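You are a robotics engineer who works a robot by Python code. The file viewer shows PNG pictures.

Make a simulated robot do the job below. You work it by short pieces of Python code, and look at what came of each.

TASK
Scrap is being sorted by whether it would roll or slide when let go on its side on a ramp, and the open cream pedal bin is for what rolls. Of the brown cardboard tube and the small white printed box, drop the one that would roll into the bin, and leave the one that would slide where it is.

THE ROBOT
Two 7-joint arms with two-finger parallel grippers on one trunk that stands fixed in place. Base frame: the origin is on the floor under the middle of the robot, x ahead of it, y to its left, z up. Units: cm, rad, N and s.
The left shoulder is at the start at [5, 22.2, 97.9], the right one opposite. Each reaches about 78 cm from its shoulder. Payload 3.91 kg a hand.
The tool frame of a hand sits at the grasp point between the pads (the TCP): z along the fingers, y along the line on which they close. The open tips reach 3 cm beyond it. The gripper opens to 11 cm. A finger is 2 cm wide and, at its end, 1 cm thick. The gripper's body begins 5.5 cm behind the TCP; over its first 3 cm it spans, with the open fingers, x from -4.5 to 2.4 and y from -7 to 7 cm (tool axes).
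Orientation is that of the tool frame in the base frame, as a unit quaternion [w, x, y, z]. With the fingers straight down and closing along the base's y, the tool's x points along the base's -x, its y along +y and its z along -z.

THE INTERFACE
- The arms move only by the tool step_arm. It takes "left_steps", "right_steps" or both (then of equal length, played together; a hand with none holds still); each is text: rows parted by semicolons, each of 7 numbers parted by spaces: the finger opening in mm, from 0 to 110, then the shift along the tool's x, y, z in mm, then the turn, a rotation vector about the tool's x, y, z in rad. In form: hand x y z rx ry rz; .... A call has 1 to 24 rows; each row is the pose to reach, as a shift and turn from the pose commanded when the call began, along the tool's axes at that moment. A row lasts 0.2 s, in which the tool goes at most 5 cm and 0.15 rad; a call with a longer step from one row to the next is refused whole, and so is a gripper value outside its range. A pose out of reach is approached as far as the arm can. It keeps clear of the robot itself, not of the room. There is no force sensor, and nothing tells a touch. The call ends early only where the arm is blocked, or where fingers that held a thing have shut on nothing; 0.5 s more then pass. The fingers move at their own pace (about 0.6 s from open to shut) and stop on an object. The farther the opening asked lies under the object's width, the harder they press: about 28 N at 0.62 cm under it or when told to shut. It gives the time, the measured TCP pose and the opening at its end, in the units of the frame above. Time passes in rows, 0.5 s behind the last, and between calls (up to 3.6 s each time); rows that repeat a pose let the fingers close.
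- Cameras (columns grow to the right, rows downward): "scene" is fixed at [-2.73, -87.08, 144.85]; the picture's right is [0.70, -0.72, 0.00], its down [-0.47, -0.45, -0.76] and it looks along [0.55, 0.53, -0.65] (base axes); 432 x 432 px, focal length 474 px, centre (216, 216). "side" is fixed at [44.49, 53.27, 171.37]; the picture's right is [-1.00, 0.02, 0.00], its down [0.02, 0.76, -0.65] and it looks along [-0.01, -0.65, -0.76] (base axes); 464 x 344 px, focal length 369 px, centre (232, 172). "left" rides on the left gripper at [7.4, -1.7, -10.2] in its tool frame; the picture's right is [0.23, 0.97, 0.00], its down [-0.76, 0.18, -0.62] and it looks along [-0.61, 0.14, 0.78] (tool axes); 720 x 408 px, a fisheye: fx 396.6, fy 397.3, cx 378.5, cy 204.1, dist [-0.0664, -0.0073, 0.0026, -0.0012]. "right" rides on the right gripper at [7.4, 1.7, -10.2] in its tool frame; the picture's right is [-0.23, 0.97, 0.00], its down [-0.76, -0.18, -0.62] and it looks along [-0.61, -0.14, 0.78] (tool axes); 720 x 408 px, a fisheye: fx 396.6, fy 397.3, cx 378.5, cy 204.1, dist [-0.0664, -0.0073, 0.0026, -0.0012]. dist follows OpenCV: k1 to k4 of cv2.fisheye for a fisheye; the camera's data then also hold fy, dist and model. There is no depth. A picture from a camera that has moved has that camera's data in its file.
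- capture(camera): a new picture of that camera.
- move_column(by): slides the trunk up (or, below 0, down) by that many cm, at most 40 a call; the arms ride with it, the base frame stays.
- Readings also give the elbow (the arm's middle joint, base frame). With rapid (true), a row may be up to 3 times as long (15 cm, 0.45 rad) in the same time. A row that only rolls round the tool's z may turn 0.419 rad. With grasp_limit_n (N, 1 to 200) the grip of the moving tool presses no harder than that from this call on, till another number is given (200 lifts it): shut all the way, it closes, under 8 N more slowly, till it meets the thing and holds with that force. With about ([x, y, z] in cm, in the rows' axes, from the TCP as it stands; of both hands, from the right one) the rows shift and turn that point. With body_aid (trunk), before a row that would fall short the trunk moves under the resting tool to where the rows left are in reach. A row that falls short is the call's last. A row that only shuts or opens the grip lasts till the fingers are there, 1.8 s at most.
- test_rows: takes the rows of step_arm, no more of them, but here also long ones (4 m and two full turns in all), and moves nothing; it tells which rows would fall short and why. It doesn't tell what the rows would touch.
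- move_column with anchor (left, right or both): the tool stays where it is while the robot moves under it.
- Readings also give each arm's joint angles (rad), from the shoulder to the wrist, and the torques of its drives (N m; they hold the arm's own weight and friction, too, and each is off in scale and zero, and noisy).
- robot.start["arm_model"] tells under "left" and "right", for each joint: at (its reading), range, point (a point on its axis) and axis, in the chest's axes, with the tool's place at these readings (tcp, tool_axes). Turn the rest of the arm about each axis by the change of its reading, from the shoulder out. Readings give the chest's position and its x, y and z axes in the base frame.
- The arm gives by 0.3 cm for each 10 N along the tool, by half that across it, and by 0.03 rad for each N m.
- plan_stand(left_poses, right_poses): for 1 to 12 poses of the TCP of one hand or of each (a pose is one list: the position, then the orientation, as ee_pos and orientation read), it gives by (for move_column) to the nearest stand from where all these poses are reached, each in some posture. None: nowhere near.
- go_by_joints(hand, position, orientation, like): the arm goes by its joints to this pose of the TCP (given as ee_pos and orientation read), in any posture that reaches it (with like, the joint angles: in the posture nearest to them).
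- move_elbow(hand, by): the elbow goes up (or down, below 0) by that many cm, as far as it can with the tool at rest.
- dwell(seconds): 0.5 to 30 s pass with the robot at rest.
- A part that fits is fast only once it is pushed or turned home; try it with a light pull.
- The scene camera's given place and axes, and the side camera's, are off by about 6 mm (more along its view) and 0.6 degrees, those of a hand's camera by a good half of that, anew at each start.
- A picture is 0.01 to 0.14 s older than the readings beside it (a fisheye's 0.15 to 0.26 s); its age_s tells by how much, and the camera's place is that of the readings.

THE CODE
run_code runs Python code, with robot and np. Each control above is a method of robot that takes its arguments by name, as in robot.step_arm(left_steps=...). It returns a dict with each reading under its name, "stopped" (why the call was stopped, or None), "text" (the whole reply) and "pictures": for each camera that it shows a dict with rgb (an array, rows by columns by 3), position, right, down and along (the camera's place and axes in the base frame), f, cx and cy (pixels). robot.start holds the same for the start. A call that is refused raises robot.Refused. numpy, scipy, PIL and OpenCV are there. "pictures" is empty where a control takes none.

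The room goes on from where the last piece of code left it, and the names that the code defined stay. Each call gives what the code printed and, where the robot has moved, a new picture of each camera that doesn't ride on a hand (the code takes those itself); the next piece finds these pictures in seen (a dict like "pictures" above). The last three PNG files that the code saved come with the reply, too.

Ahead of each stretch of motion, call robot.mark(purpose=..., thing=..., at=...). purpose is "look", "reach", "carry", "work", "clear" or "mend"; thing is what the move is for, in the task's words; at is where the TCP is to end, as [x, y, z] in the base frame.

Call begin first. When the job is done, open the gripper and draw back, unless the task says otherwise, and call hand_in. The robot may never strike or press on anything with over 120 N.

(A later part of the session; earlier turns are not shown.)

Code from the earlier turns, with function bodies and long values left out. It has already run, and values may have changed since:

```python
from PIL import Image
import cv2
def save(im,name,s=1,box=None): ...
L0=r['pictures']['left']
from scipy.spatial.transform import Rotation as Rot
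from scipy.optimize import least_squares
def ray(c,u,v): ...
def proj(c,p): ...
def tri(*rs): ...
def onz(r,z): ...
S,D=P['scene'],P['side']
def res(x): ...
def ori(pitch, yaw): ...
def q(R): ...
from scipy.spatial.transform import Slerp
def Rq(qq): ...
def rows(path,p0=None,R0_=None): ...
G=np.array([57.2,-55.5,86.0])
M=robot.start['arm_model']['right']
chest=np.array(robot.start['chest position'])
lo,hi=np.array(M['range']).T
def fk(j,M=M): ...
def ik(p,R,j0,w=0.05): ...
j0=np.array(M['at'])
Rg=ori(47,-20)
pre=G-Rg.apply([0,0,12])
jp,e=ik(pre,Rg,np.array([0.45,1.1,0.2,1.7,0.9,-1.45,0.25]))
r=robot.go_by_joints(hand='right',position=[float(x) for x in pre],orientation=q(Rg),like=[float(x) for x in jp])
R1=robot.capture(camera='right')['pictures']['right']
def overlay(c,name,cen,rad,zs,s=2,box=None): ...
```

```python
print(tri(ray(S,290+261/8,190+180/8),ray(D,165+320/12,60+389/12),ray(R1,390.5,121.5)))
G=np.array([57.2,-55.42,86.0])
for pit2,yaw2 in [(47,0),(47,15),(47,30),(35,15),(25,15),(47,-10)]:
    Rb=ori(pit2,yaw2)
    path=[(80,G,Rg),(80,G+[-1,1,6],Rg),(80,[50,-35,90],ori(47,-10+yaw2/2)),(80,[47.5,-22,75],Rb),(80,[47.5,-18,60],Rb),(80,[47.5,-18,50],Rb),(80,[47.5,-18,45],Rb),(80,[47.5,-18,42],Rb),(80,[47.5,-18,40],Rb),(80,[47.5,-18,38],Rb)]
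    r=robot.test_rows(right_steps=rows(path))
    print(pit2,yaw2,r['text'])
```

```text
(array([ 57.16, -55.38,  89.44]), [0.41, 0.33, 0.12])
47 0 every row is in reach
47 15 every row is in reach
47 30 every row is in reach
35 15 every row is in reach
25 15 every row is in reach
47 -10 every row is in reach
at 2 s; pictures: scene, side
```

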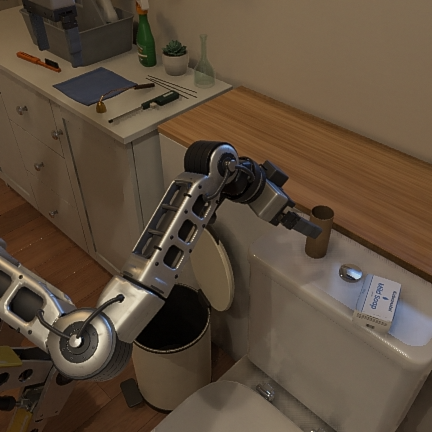

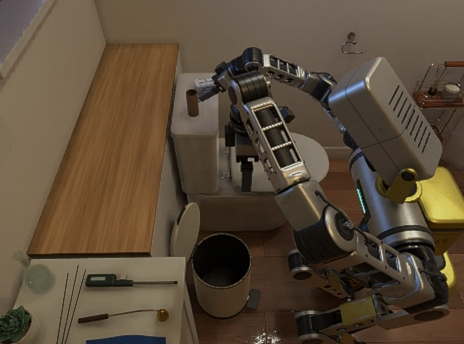

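```python
robot.mark(purpose='reach',thing='brown cardboard tube',at=[float(x) for x in G])
ss=[0.12,0.35,0.62,0.84,0.96,1.0]
gs=[102,92,82,74,70,70]
path=[(g,pre+(G-pre)*s_,Rg) for g,s_ in zip(gs,ss)]+[(0,G,Rg)]
r=robot.step_arm(right_steps=rows(path),grasp_limit_n=8)
print(r['text'],r['stopped'])
cur_p=G.copy()
R2=robot.capture(camera='right')['pictures']['right']
overlay(R2,'r2.png',G,2.07,[79.5,89.5])
```

```text
time_s: 7.3
left_ee_pos: [40.3, -1.86, 111.04]
left_orientation: [0.0, 0.001, 1.0, -0.001]
left_grip_width: 11.01
left_joint angles: [2.251, 0.016, -1.461, 0.988, -1.019, 2.011, -2.005]
left_joint torques: [9.91, 3.04, 2.87, -2.77, 0.08, -0.02, -0.01]
left_elbow: [28.02, 20.89, 117.02]
right_ee_pos: [57.2, -55.39, 85.97]
right_orientation: [0.392, 0.16, 0.903, -0.068]
right_grip_width: 3.96
right_joint angles: [0.805, 1.049, -0.335, 1.335, 0.827, -1.185, 0.302]
right_joint torques: [11.26, 7.11, 3.84, 3.72, -0.18, 0.69, 0.23]
right_elbow: [17.38, -47.9, 88.55]
right joints allow a turn about the tool's z of: [4.363, -3.491]
trunk travel left (down, up): [-22.1, 26.1]
chest position: [0.11, 0.08, 97.95]
chest axes: [[1.0, 0.0, 0.0], [0.0, 1.0, 0.0], [0.0, 0.0, 1.0]] None
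at 7 s; pictures: scene, side, r2.png
```

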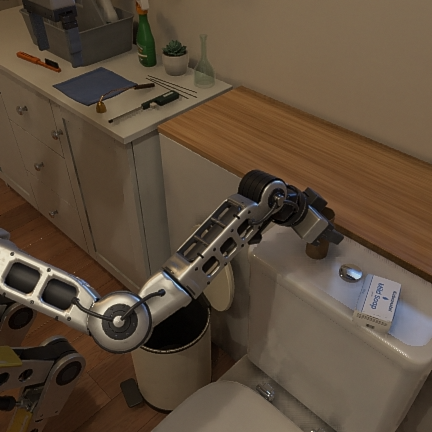

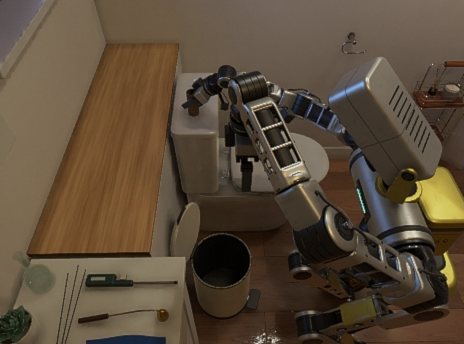

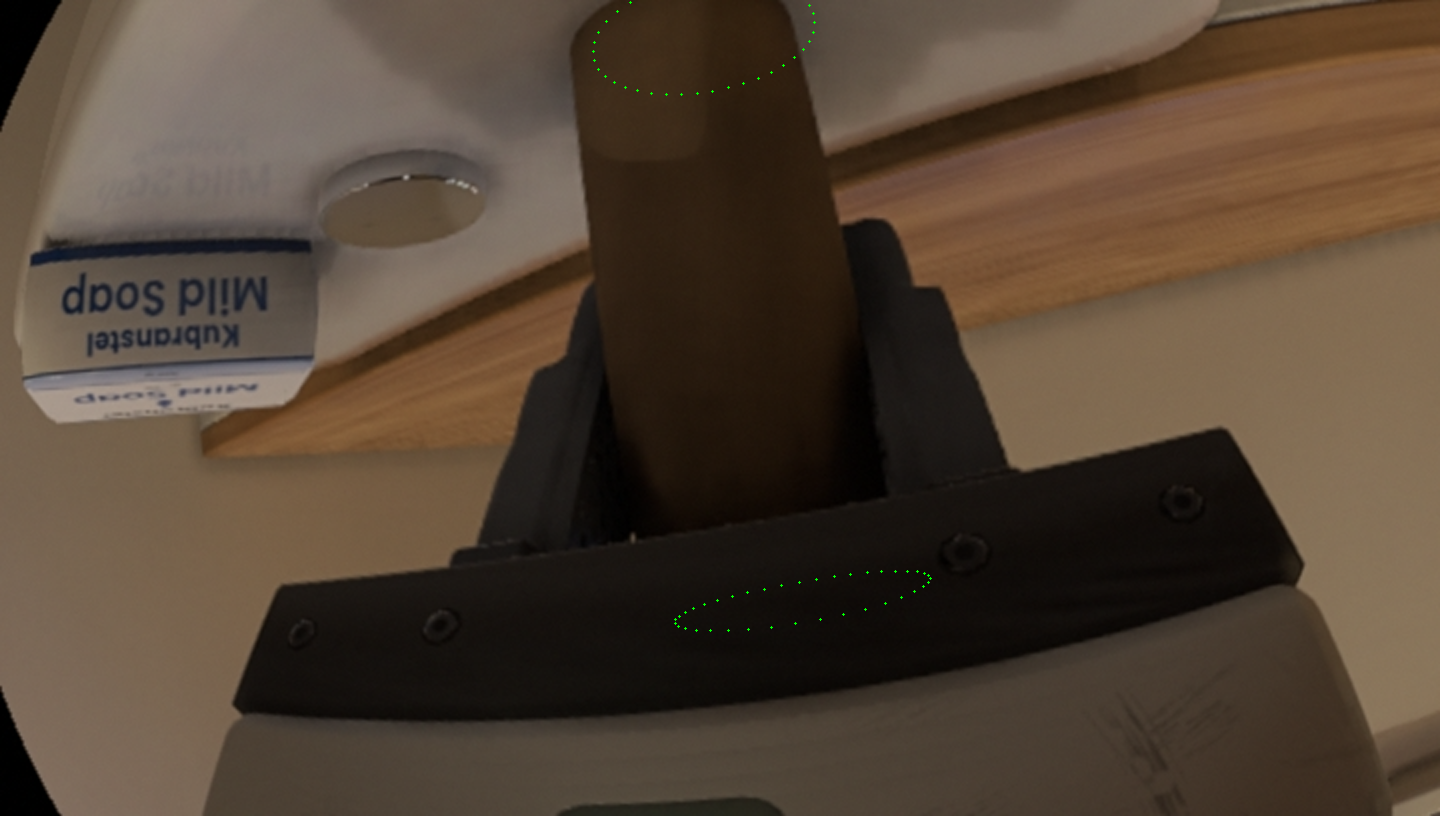

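```python
from scipy.interpolate import PchipInterpolator
def curve(W,n,ramp=(4,5)):
    W=np.array(W,float);d=np.r_[0,np.cumsum(np.linalg.norm(np.diff(W,axis=0),axis=1))]
    f=PchipInterpolator(d,W);u=np.linspace(0,d[-1],800);X=f(u)
    L=np.r_[0,np.cumsum(np.linalg.norm(np.diff(X,axis=0),axis=1))]
    i=np.arange(n);v=np.minimum(1,np.minimum((i+.8)/ramp[0],(n-i-.4)/ramp[1]))
    s=np.cumsum(v)/v.sum()
    return f(np.interp(s*L[-1],L,u)),s
B=np.array([47.6,-18.0,40.0]);Rb=ori(45,8)
X,s=curve([G,(56.9,-55.0,89.3),(54.5,-49,91.5),(51,-39,90),(48.5,-28,81),(47.6,-20.5,66),(47.6,-18.1,52),B],24)
sl=Slerp([0,1],Rot.concatenate([Rg,Rb]))
sm=lambda x:(lambda y:y*y*(3-2*y))(np.clip(x,0,1))
path=[(0,x,sl(sm((s_-.04)/.7))) for x,s_ in zip(X,s)]
print(np.linalg.norm(np.diff(np.vstack([G,X]),axis=0),axis=1))
t=robot.test_rows(right_steps=rows(path));print(t['text'])
if 'every row is in reach' in t['text']:
    robot.mark(purpose='carry',thing='brown cardboard tube',at=[float(x) for x in B])
    r=robot.step_arm(right_steps=rows(path))
    print(r['text'],r['stopped'])
    cur_p=B.copy();cur_R=Rb
    R3=robot.capture(camera='right')['pictures']['right']
    overlay(R3,'r3.png',[47.8,-17.9],11.9,[34.2])
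    L3=robot.capture(camera='left')['pictures']['left']
    overlay(L3,'l3.png',[47.8,-17.9],11.9,[34.2])
```

```text
[0.79 1.78 2.63 3.76 3.96 3.96 3.96 3.95 3.96 3.96 3.96 3.96 3.96 3.96 3.96 3.97 3.96 3.96 3.96 3.65 2.86 2.06 1.27 0.48]
every row is in reach
time_s: 12.5
left_ee_pos: [40.3, -1.86, 111.04]
left_orientation: [0.0, 0.001, 1.0, -0.001]
left_grip_width: 11.01
left_joint angles: [2.253, 0.016, -1.461, 0.986, -1.019, 2.011, -2.005]
left_joint torques: [9.63, 3.38, 2.71, -2.68, 0.07, -0.01, 0.0]
left_elbow: [27.95, 20.82, 116.95]
right_ee_pos: [47.62, -18.09, 39.95]
right_orientation: [0.383, -0.063, 0.921, 0.026]
right_grip_width: 3.95
right_joint angles: [0.23, 0.302, -0.752, 0.998, -0.321, -0.346, 0.981]
right_joint torques: [7.89, 0.95, 0.82, 5.39, -0.23, 0.36, 0.28]
right_elbow: [13.03, -29.72, 70.18]
right joints allow a turn about the tool's z of: [1.396, -5.585]
trunk travel left (down, up): [-22.1, 26.1]
chest position: [0.11, 0.08, 97.91]
chest axes: [[1.0, 0.0, 0.0], [0.0, 1.0, 0.0], [0.0, 0.0, 1.0]] None
at 13 s; pictures: scene, side, r3.png, l3.png
```

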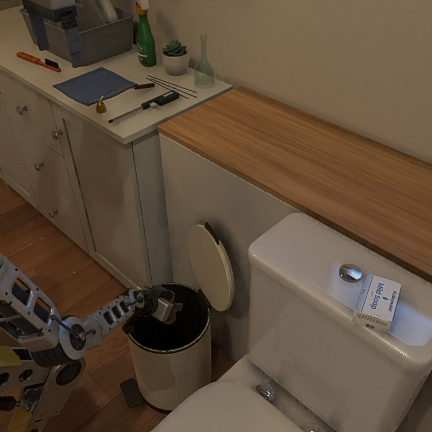

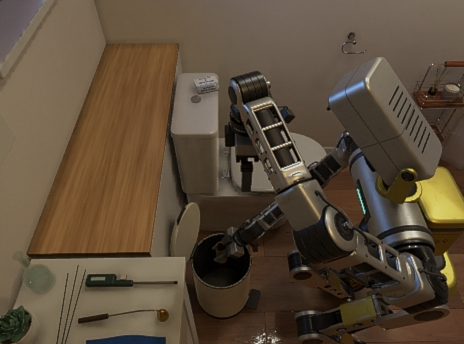

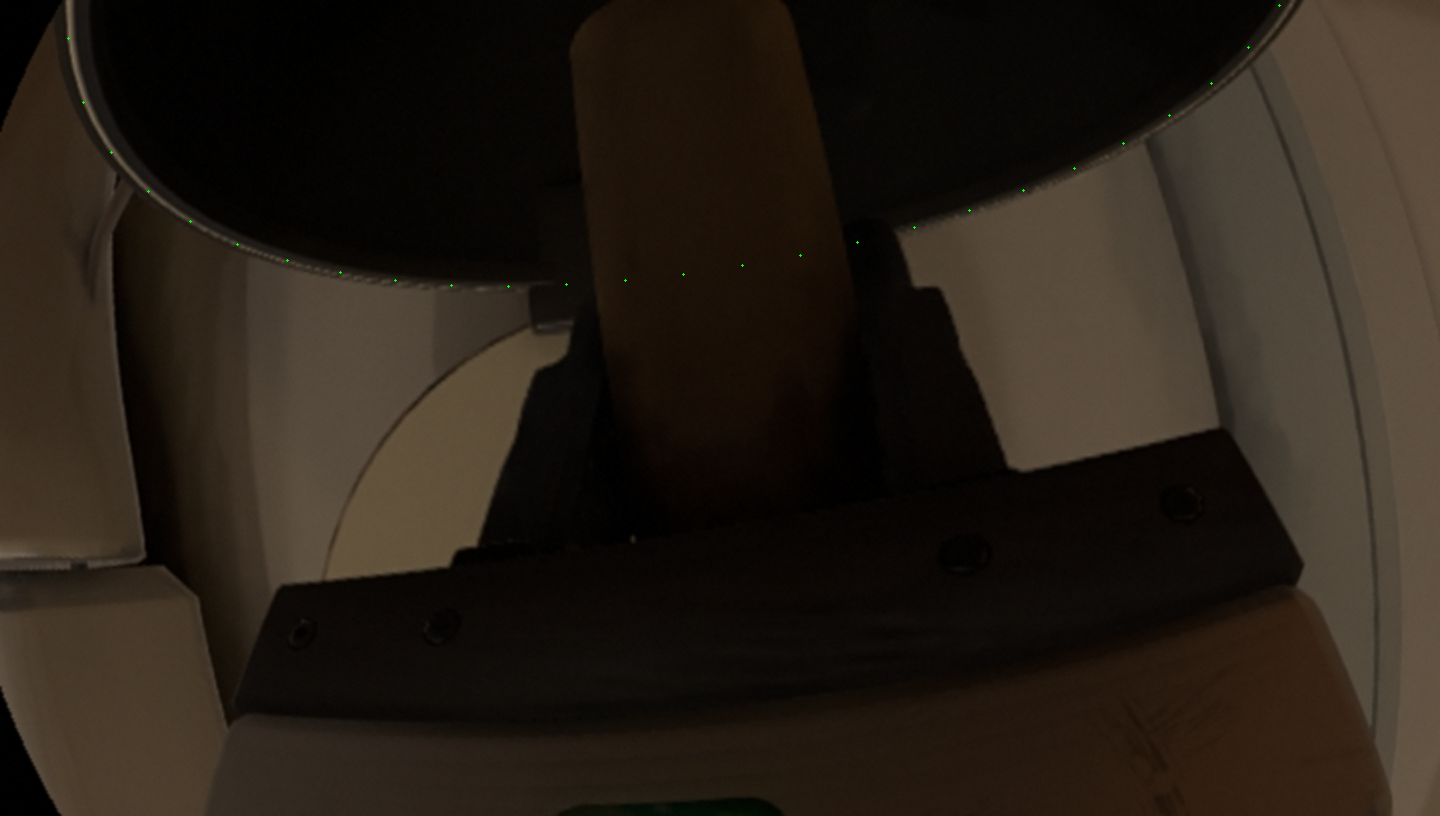

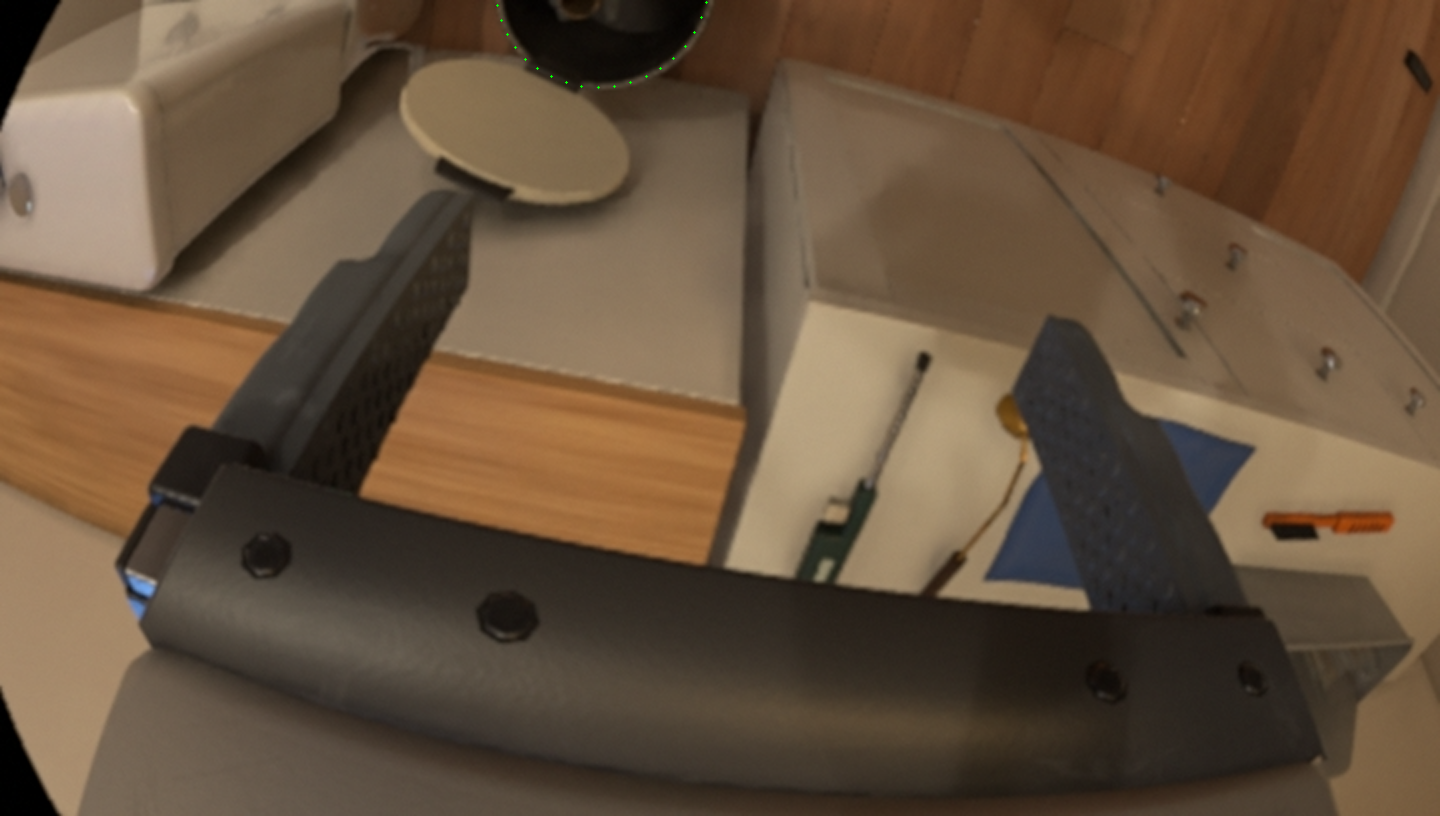

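```python
E=np.array([39.0,-22.0,64.0]);Re=ori(3,12)
X,s=curve([B,(45.8,-18.6,48),E],9,ramp=(3,3))
sl=Slerp([0,1],Rot.concatenate([Rb,Re]))
path=[(80,B,Rb)]+[(min(110,80+60*s_),x,sl(min(1,s_))) for x,s_ in zip(X,s)]
print(np.linalg.norm(np.diff(np.vstack([B,X]),axis=0),axis=1))
t=robot.test_rows(right_steps=rows(path));print(t['text'])
if 'every row is in reach' in t['text']:
    robot.mark(purpose='clear',thing='brown cardboard tube',at=[float(x) for x in E])
    r=robot.step_arm(right_steps=rows(path))
    print(r['text'],r['stopped'])
    cur_p=E.copy();cur_R=Re
    R4=robot.capture(camera='right')['pictures']['right']
    gam=lambda im:(255*(im/255.)**0.55).astype(np.uint8)
    save(gam(R4['rgb']),'r4.png',2)
    D4=robot.capture(camera='side')['pictures']['side']
    save(gam(D4['rgb']),'d4.png',6,(160,190,280,330))
```

```text
[1.08 2.44 3.79 4.06 4.06 4.06 3.52 2.17 0.81]
every row is in reach
time_s: 15.2
left_ee_pos: [40.31, -1.86, 111.04]
left_orientation: [0.0, 0.001, 1.0, -0.001]
left_grip_width: 11.01
left_joint angles: [2.251, 0.016, -1.461, 0.988, -1.019, 2.011, -2.005]
left_joint torques: [9.96, 3.12, 2.81, -2.55, 0.09, -0.01, -0.01]
left_elbow: [27.95, 20.82, 116.95]
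right_ee_pos: [38.99, -21.89, 64.04]
right_orientation: [0.028, -0.105, 0.994, 0.003]
right_grip_width: 11.0
right_joint angles: [0.581, 0.815, -0.855, 1.953, 0.925, -1.646, 0.644]
right_joint torques: [10.01, 2.77, 3.52, 3.78, -0.09, 0.0, 0.26]
right_elbow: [17.92, -42.93, 81.03]
right joints allow a turn about the tool's z of: [2.793, -3.84]
trunk travel left (down, up): [-22.1, 26.1]
chest position: [0.11, 0.08, 97.94]
chest axes: [[1.0, 0.0, 0.0], [0.0, 1.0, 0.0], [0.0, 0.0, 1.0]] None
at 15 s; pictures: scene, side, r4.png, d4.png
```

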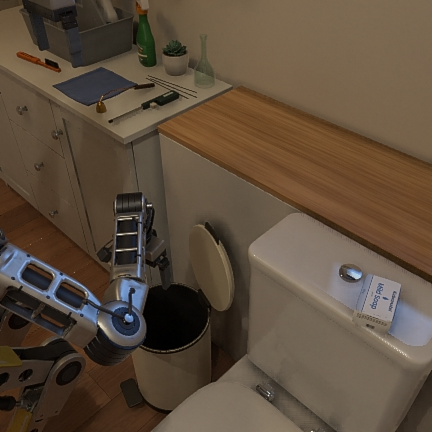

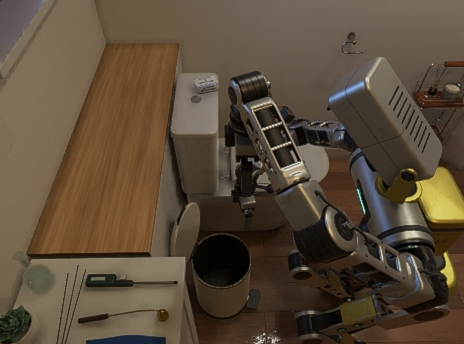

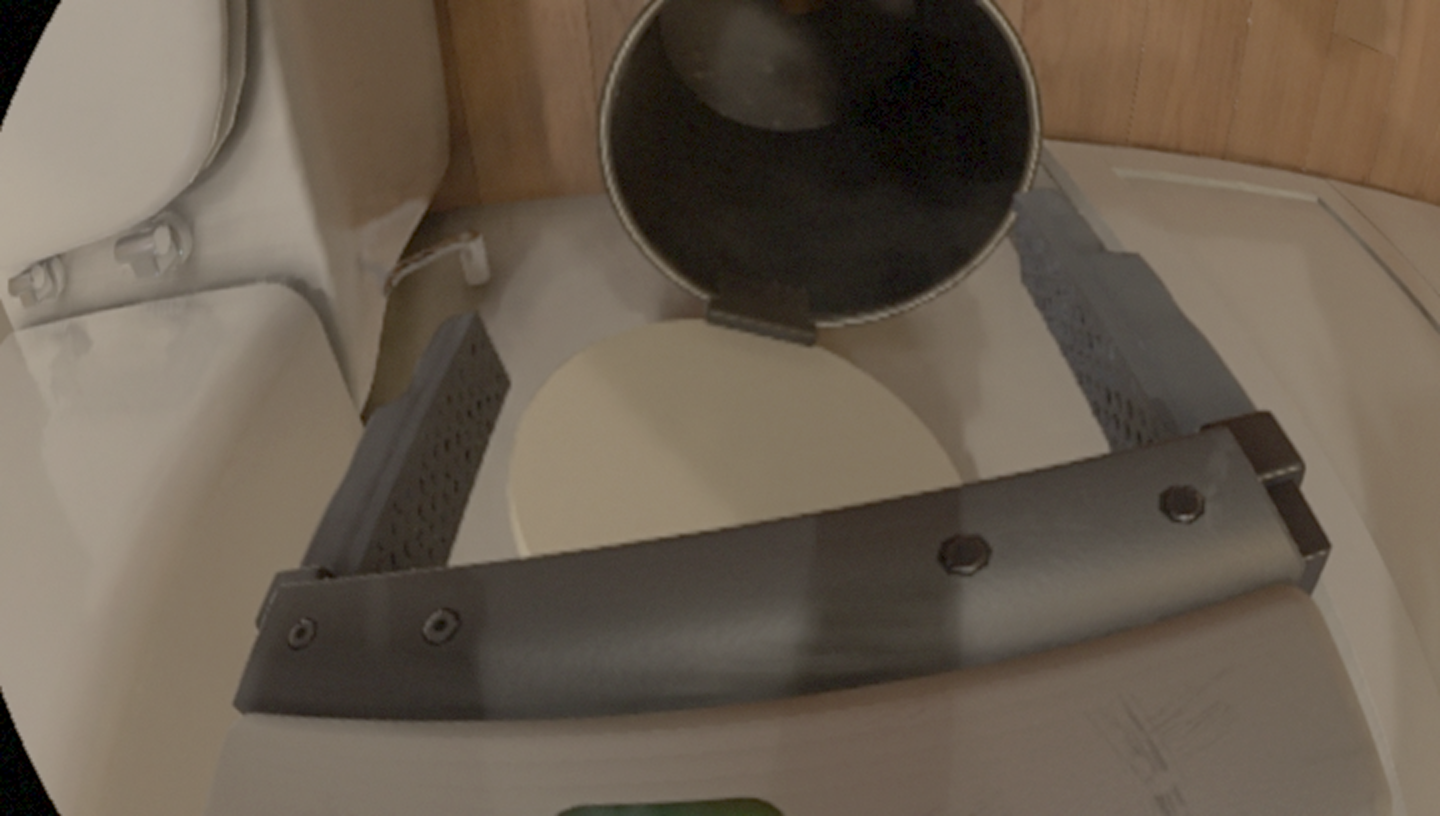

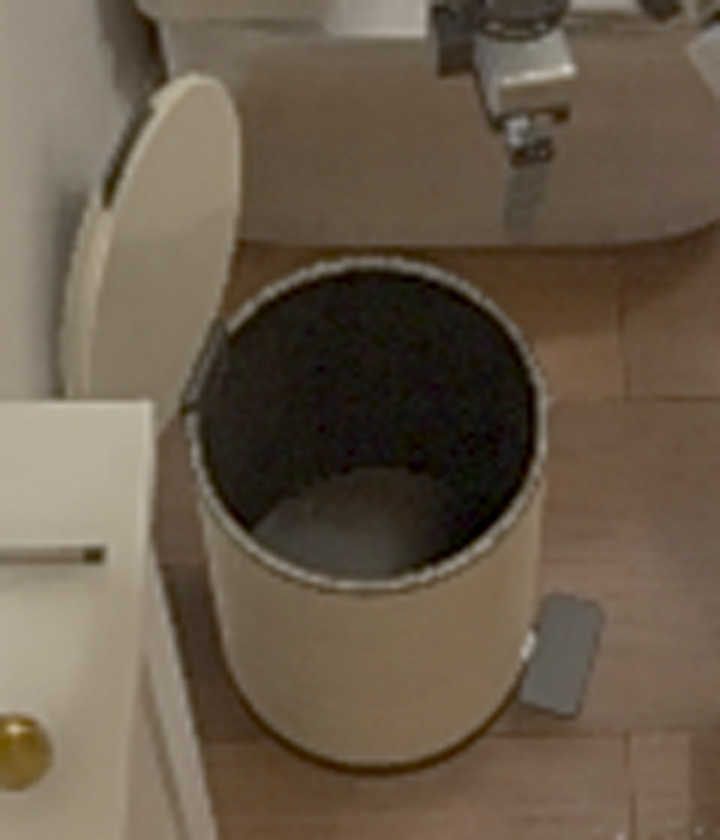

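```python
ims=np.mean([robot.capture(camera='right')['pictures']['right']['rgb'].astype(float) for i in range(5)],axis=0)
save(np.clip(ims*4.5,0,255).astype(np.uint8),'r5.png',7,(320,0,480,80))
print(onz(ray(R4,400,4),4))
iml=np.mean([robot.capture(camera='left')['pictures']['left']['rgb'].astype(float) for i in range(5)],axis=0)
save(np.clip(np.vstack([L0['rgb'][0:50,240:370]*1.,iml[0:50,240:370]])*3.5,0,255).astype(np.uint8),'l5.png',7)
S5=robot.capture(camera='scene')['pictures']['scene']
save(np.hstack([S['rgb'],S5['rgb']]),'s5.png',1.8)
```

```text
[ 46.34 -17.68   4.  ]
at 15 s; pictures: r5.png, l5.png, s5.png
```

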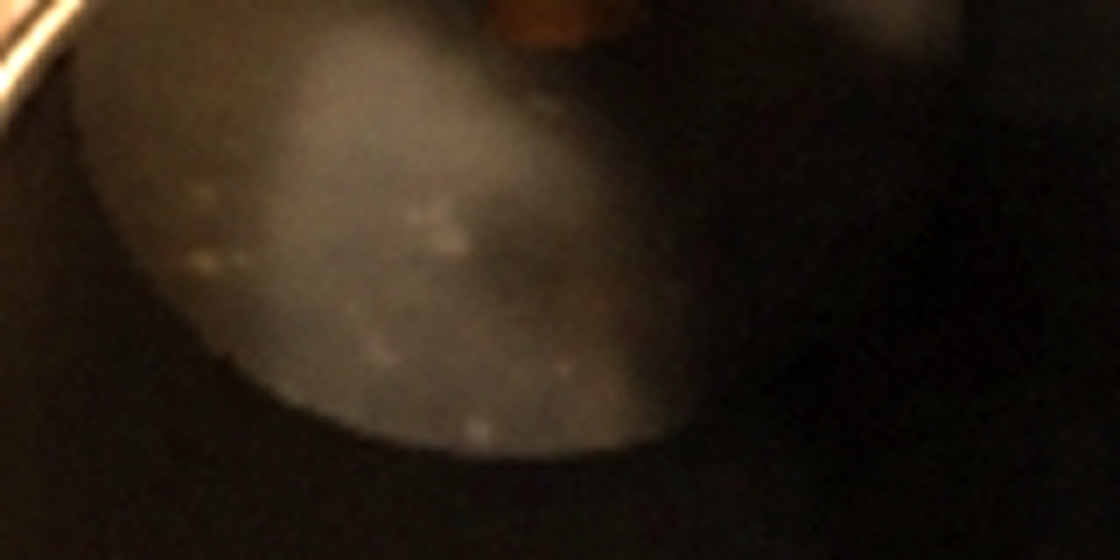

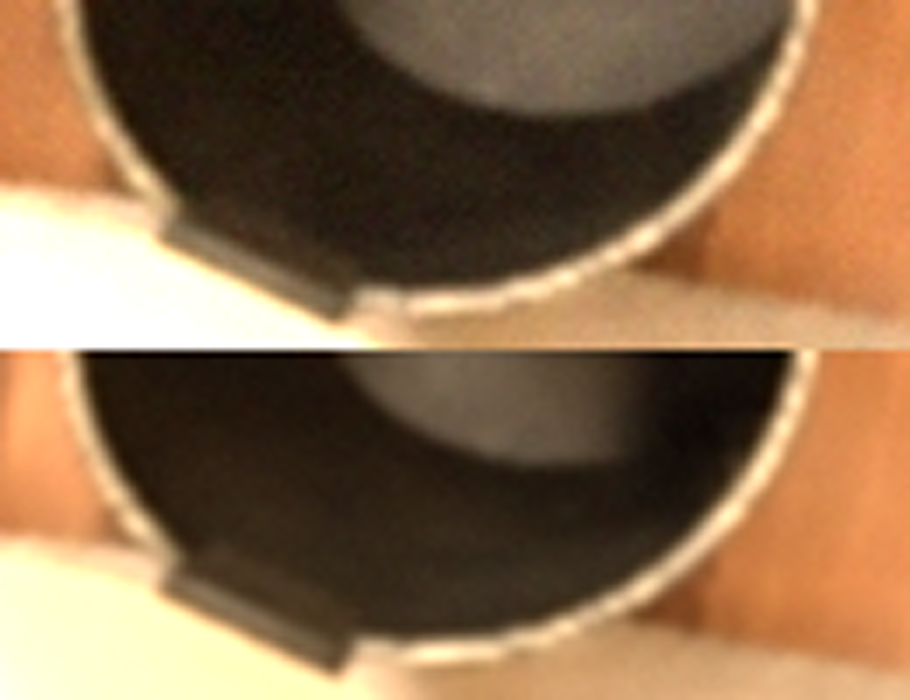

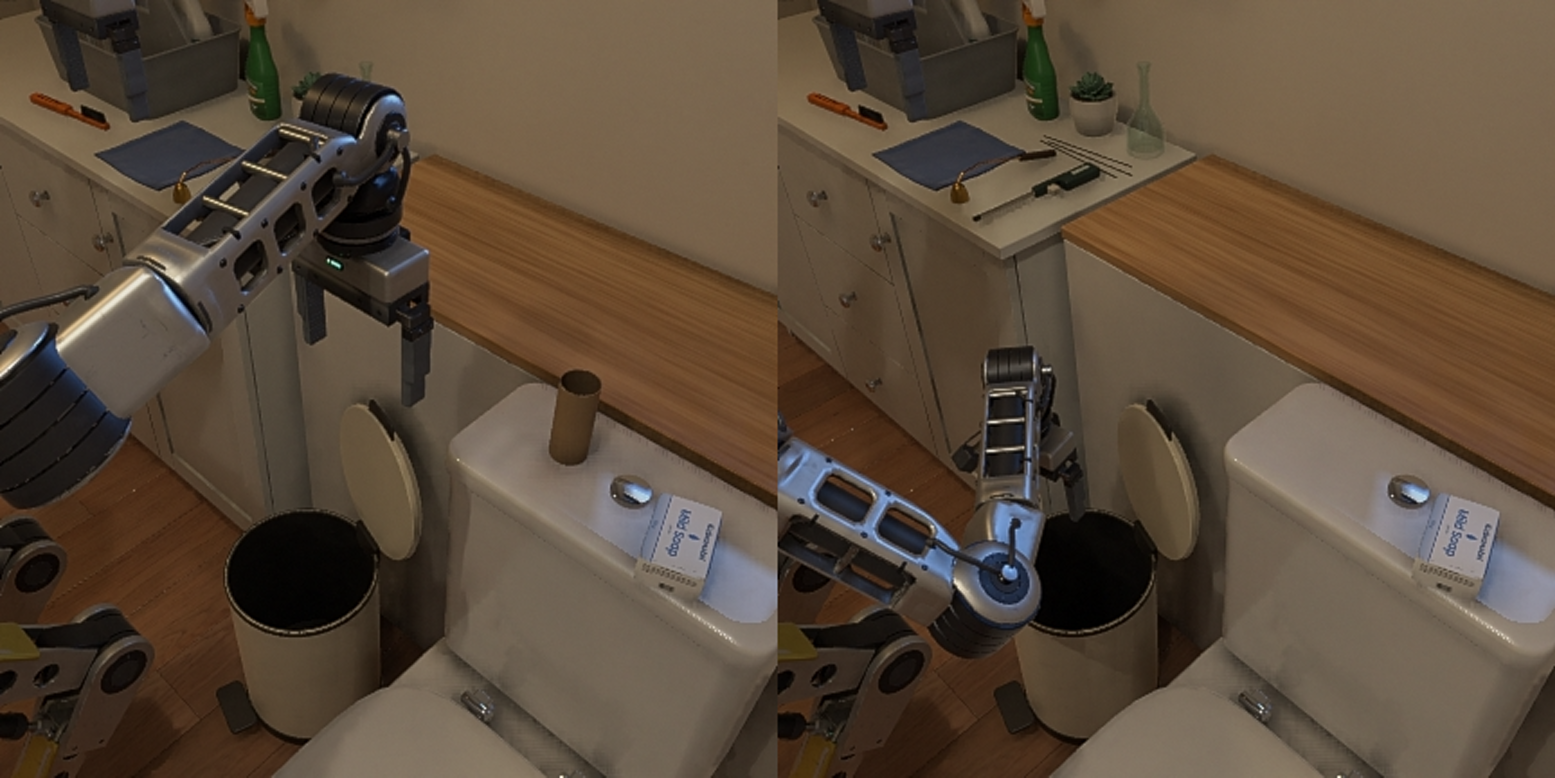

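Request:
hand_in()

```text
Handed in.
```

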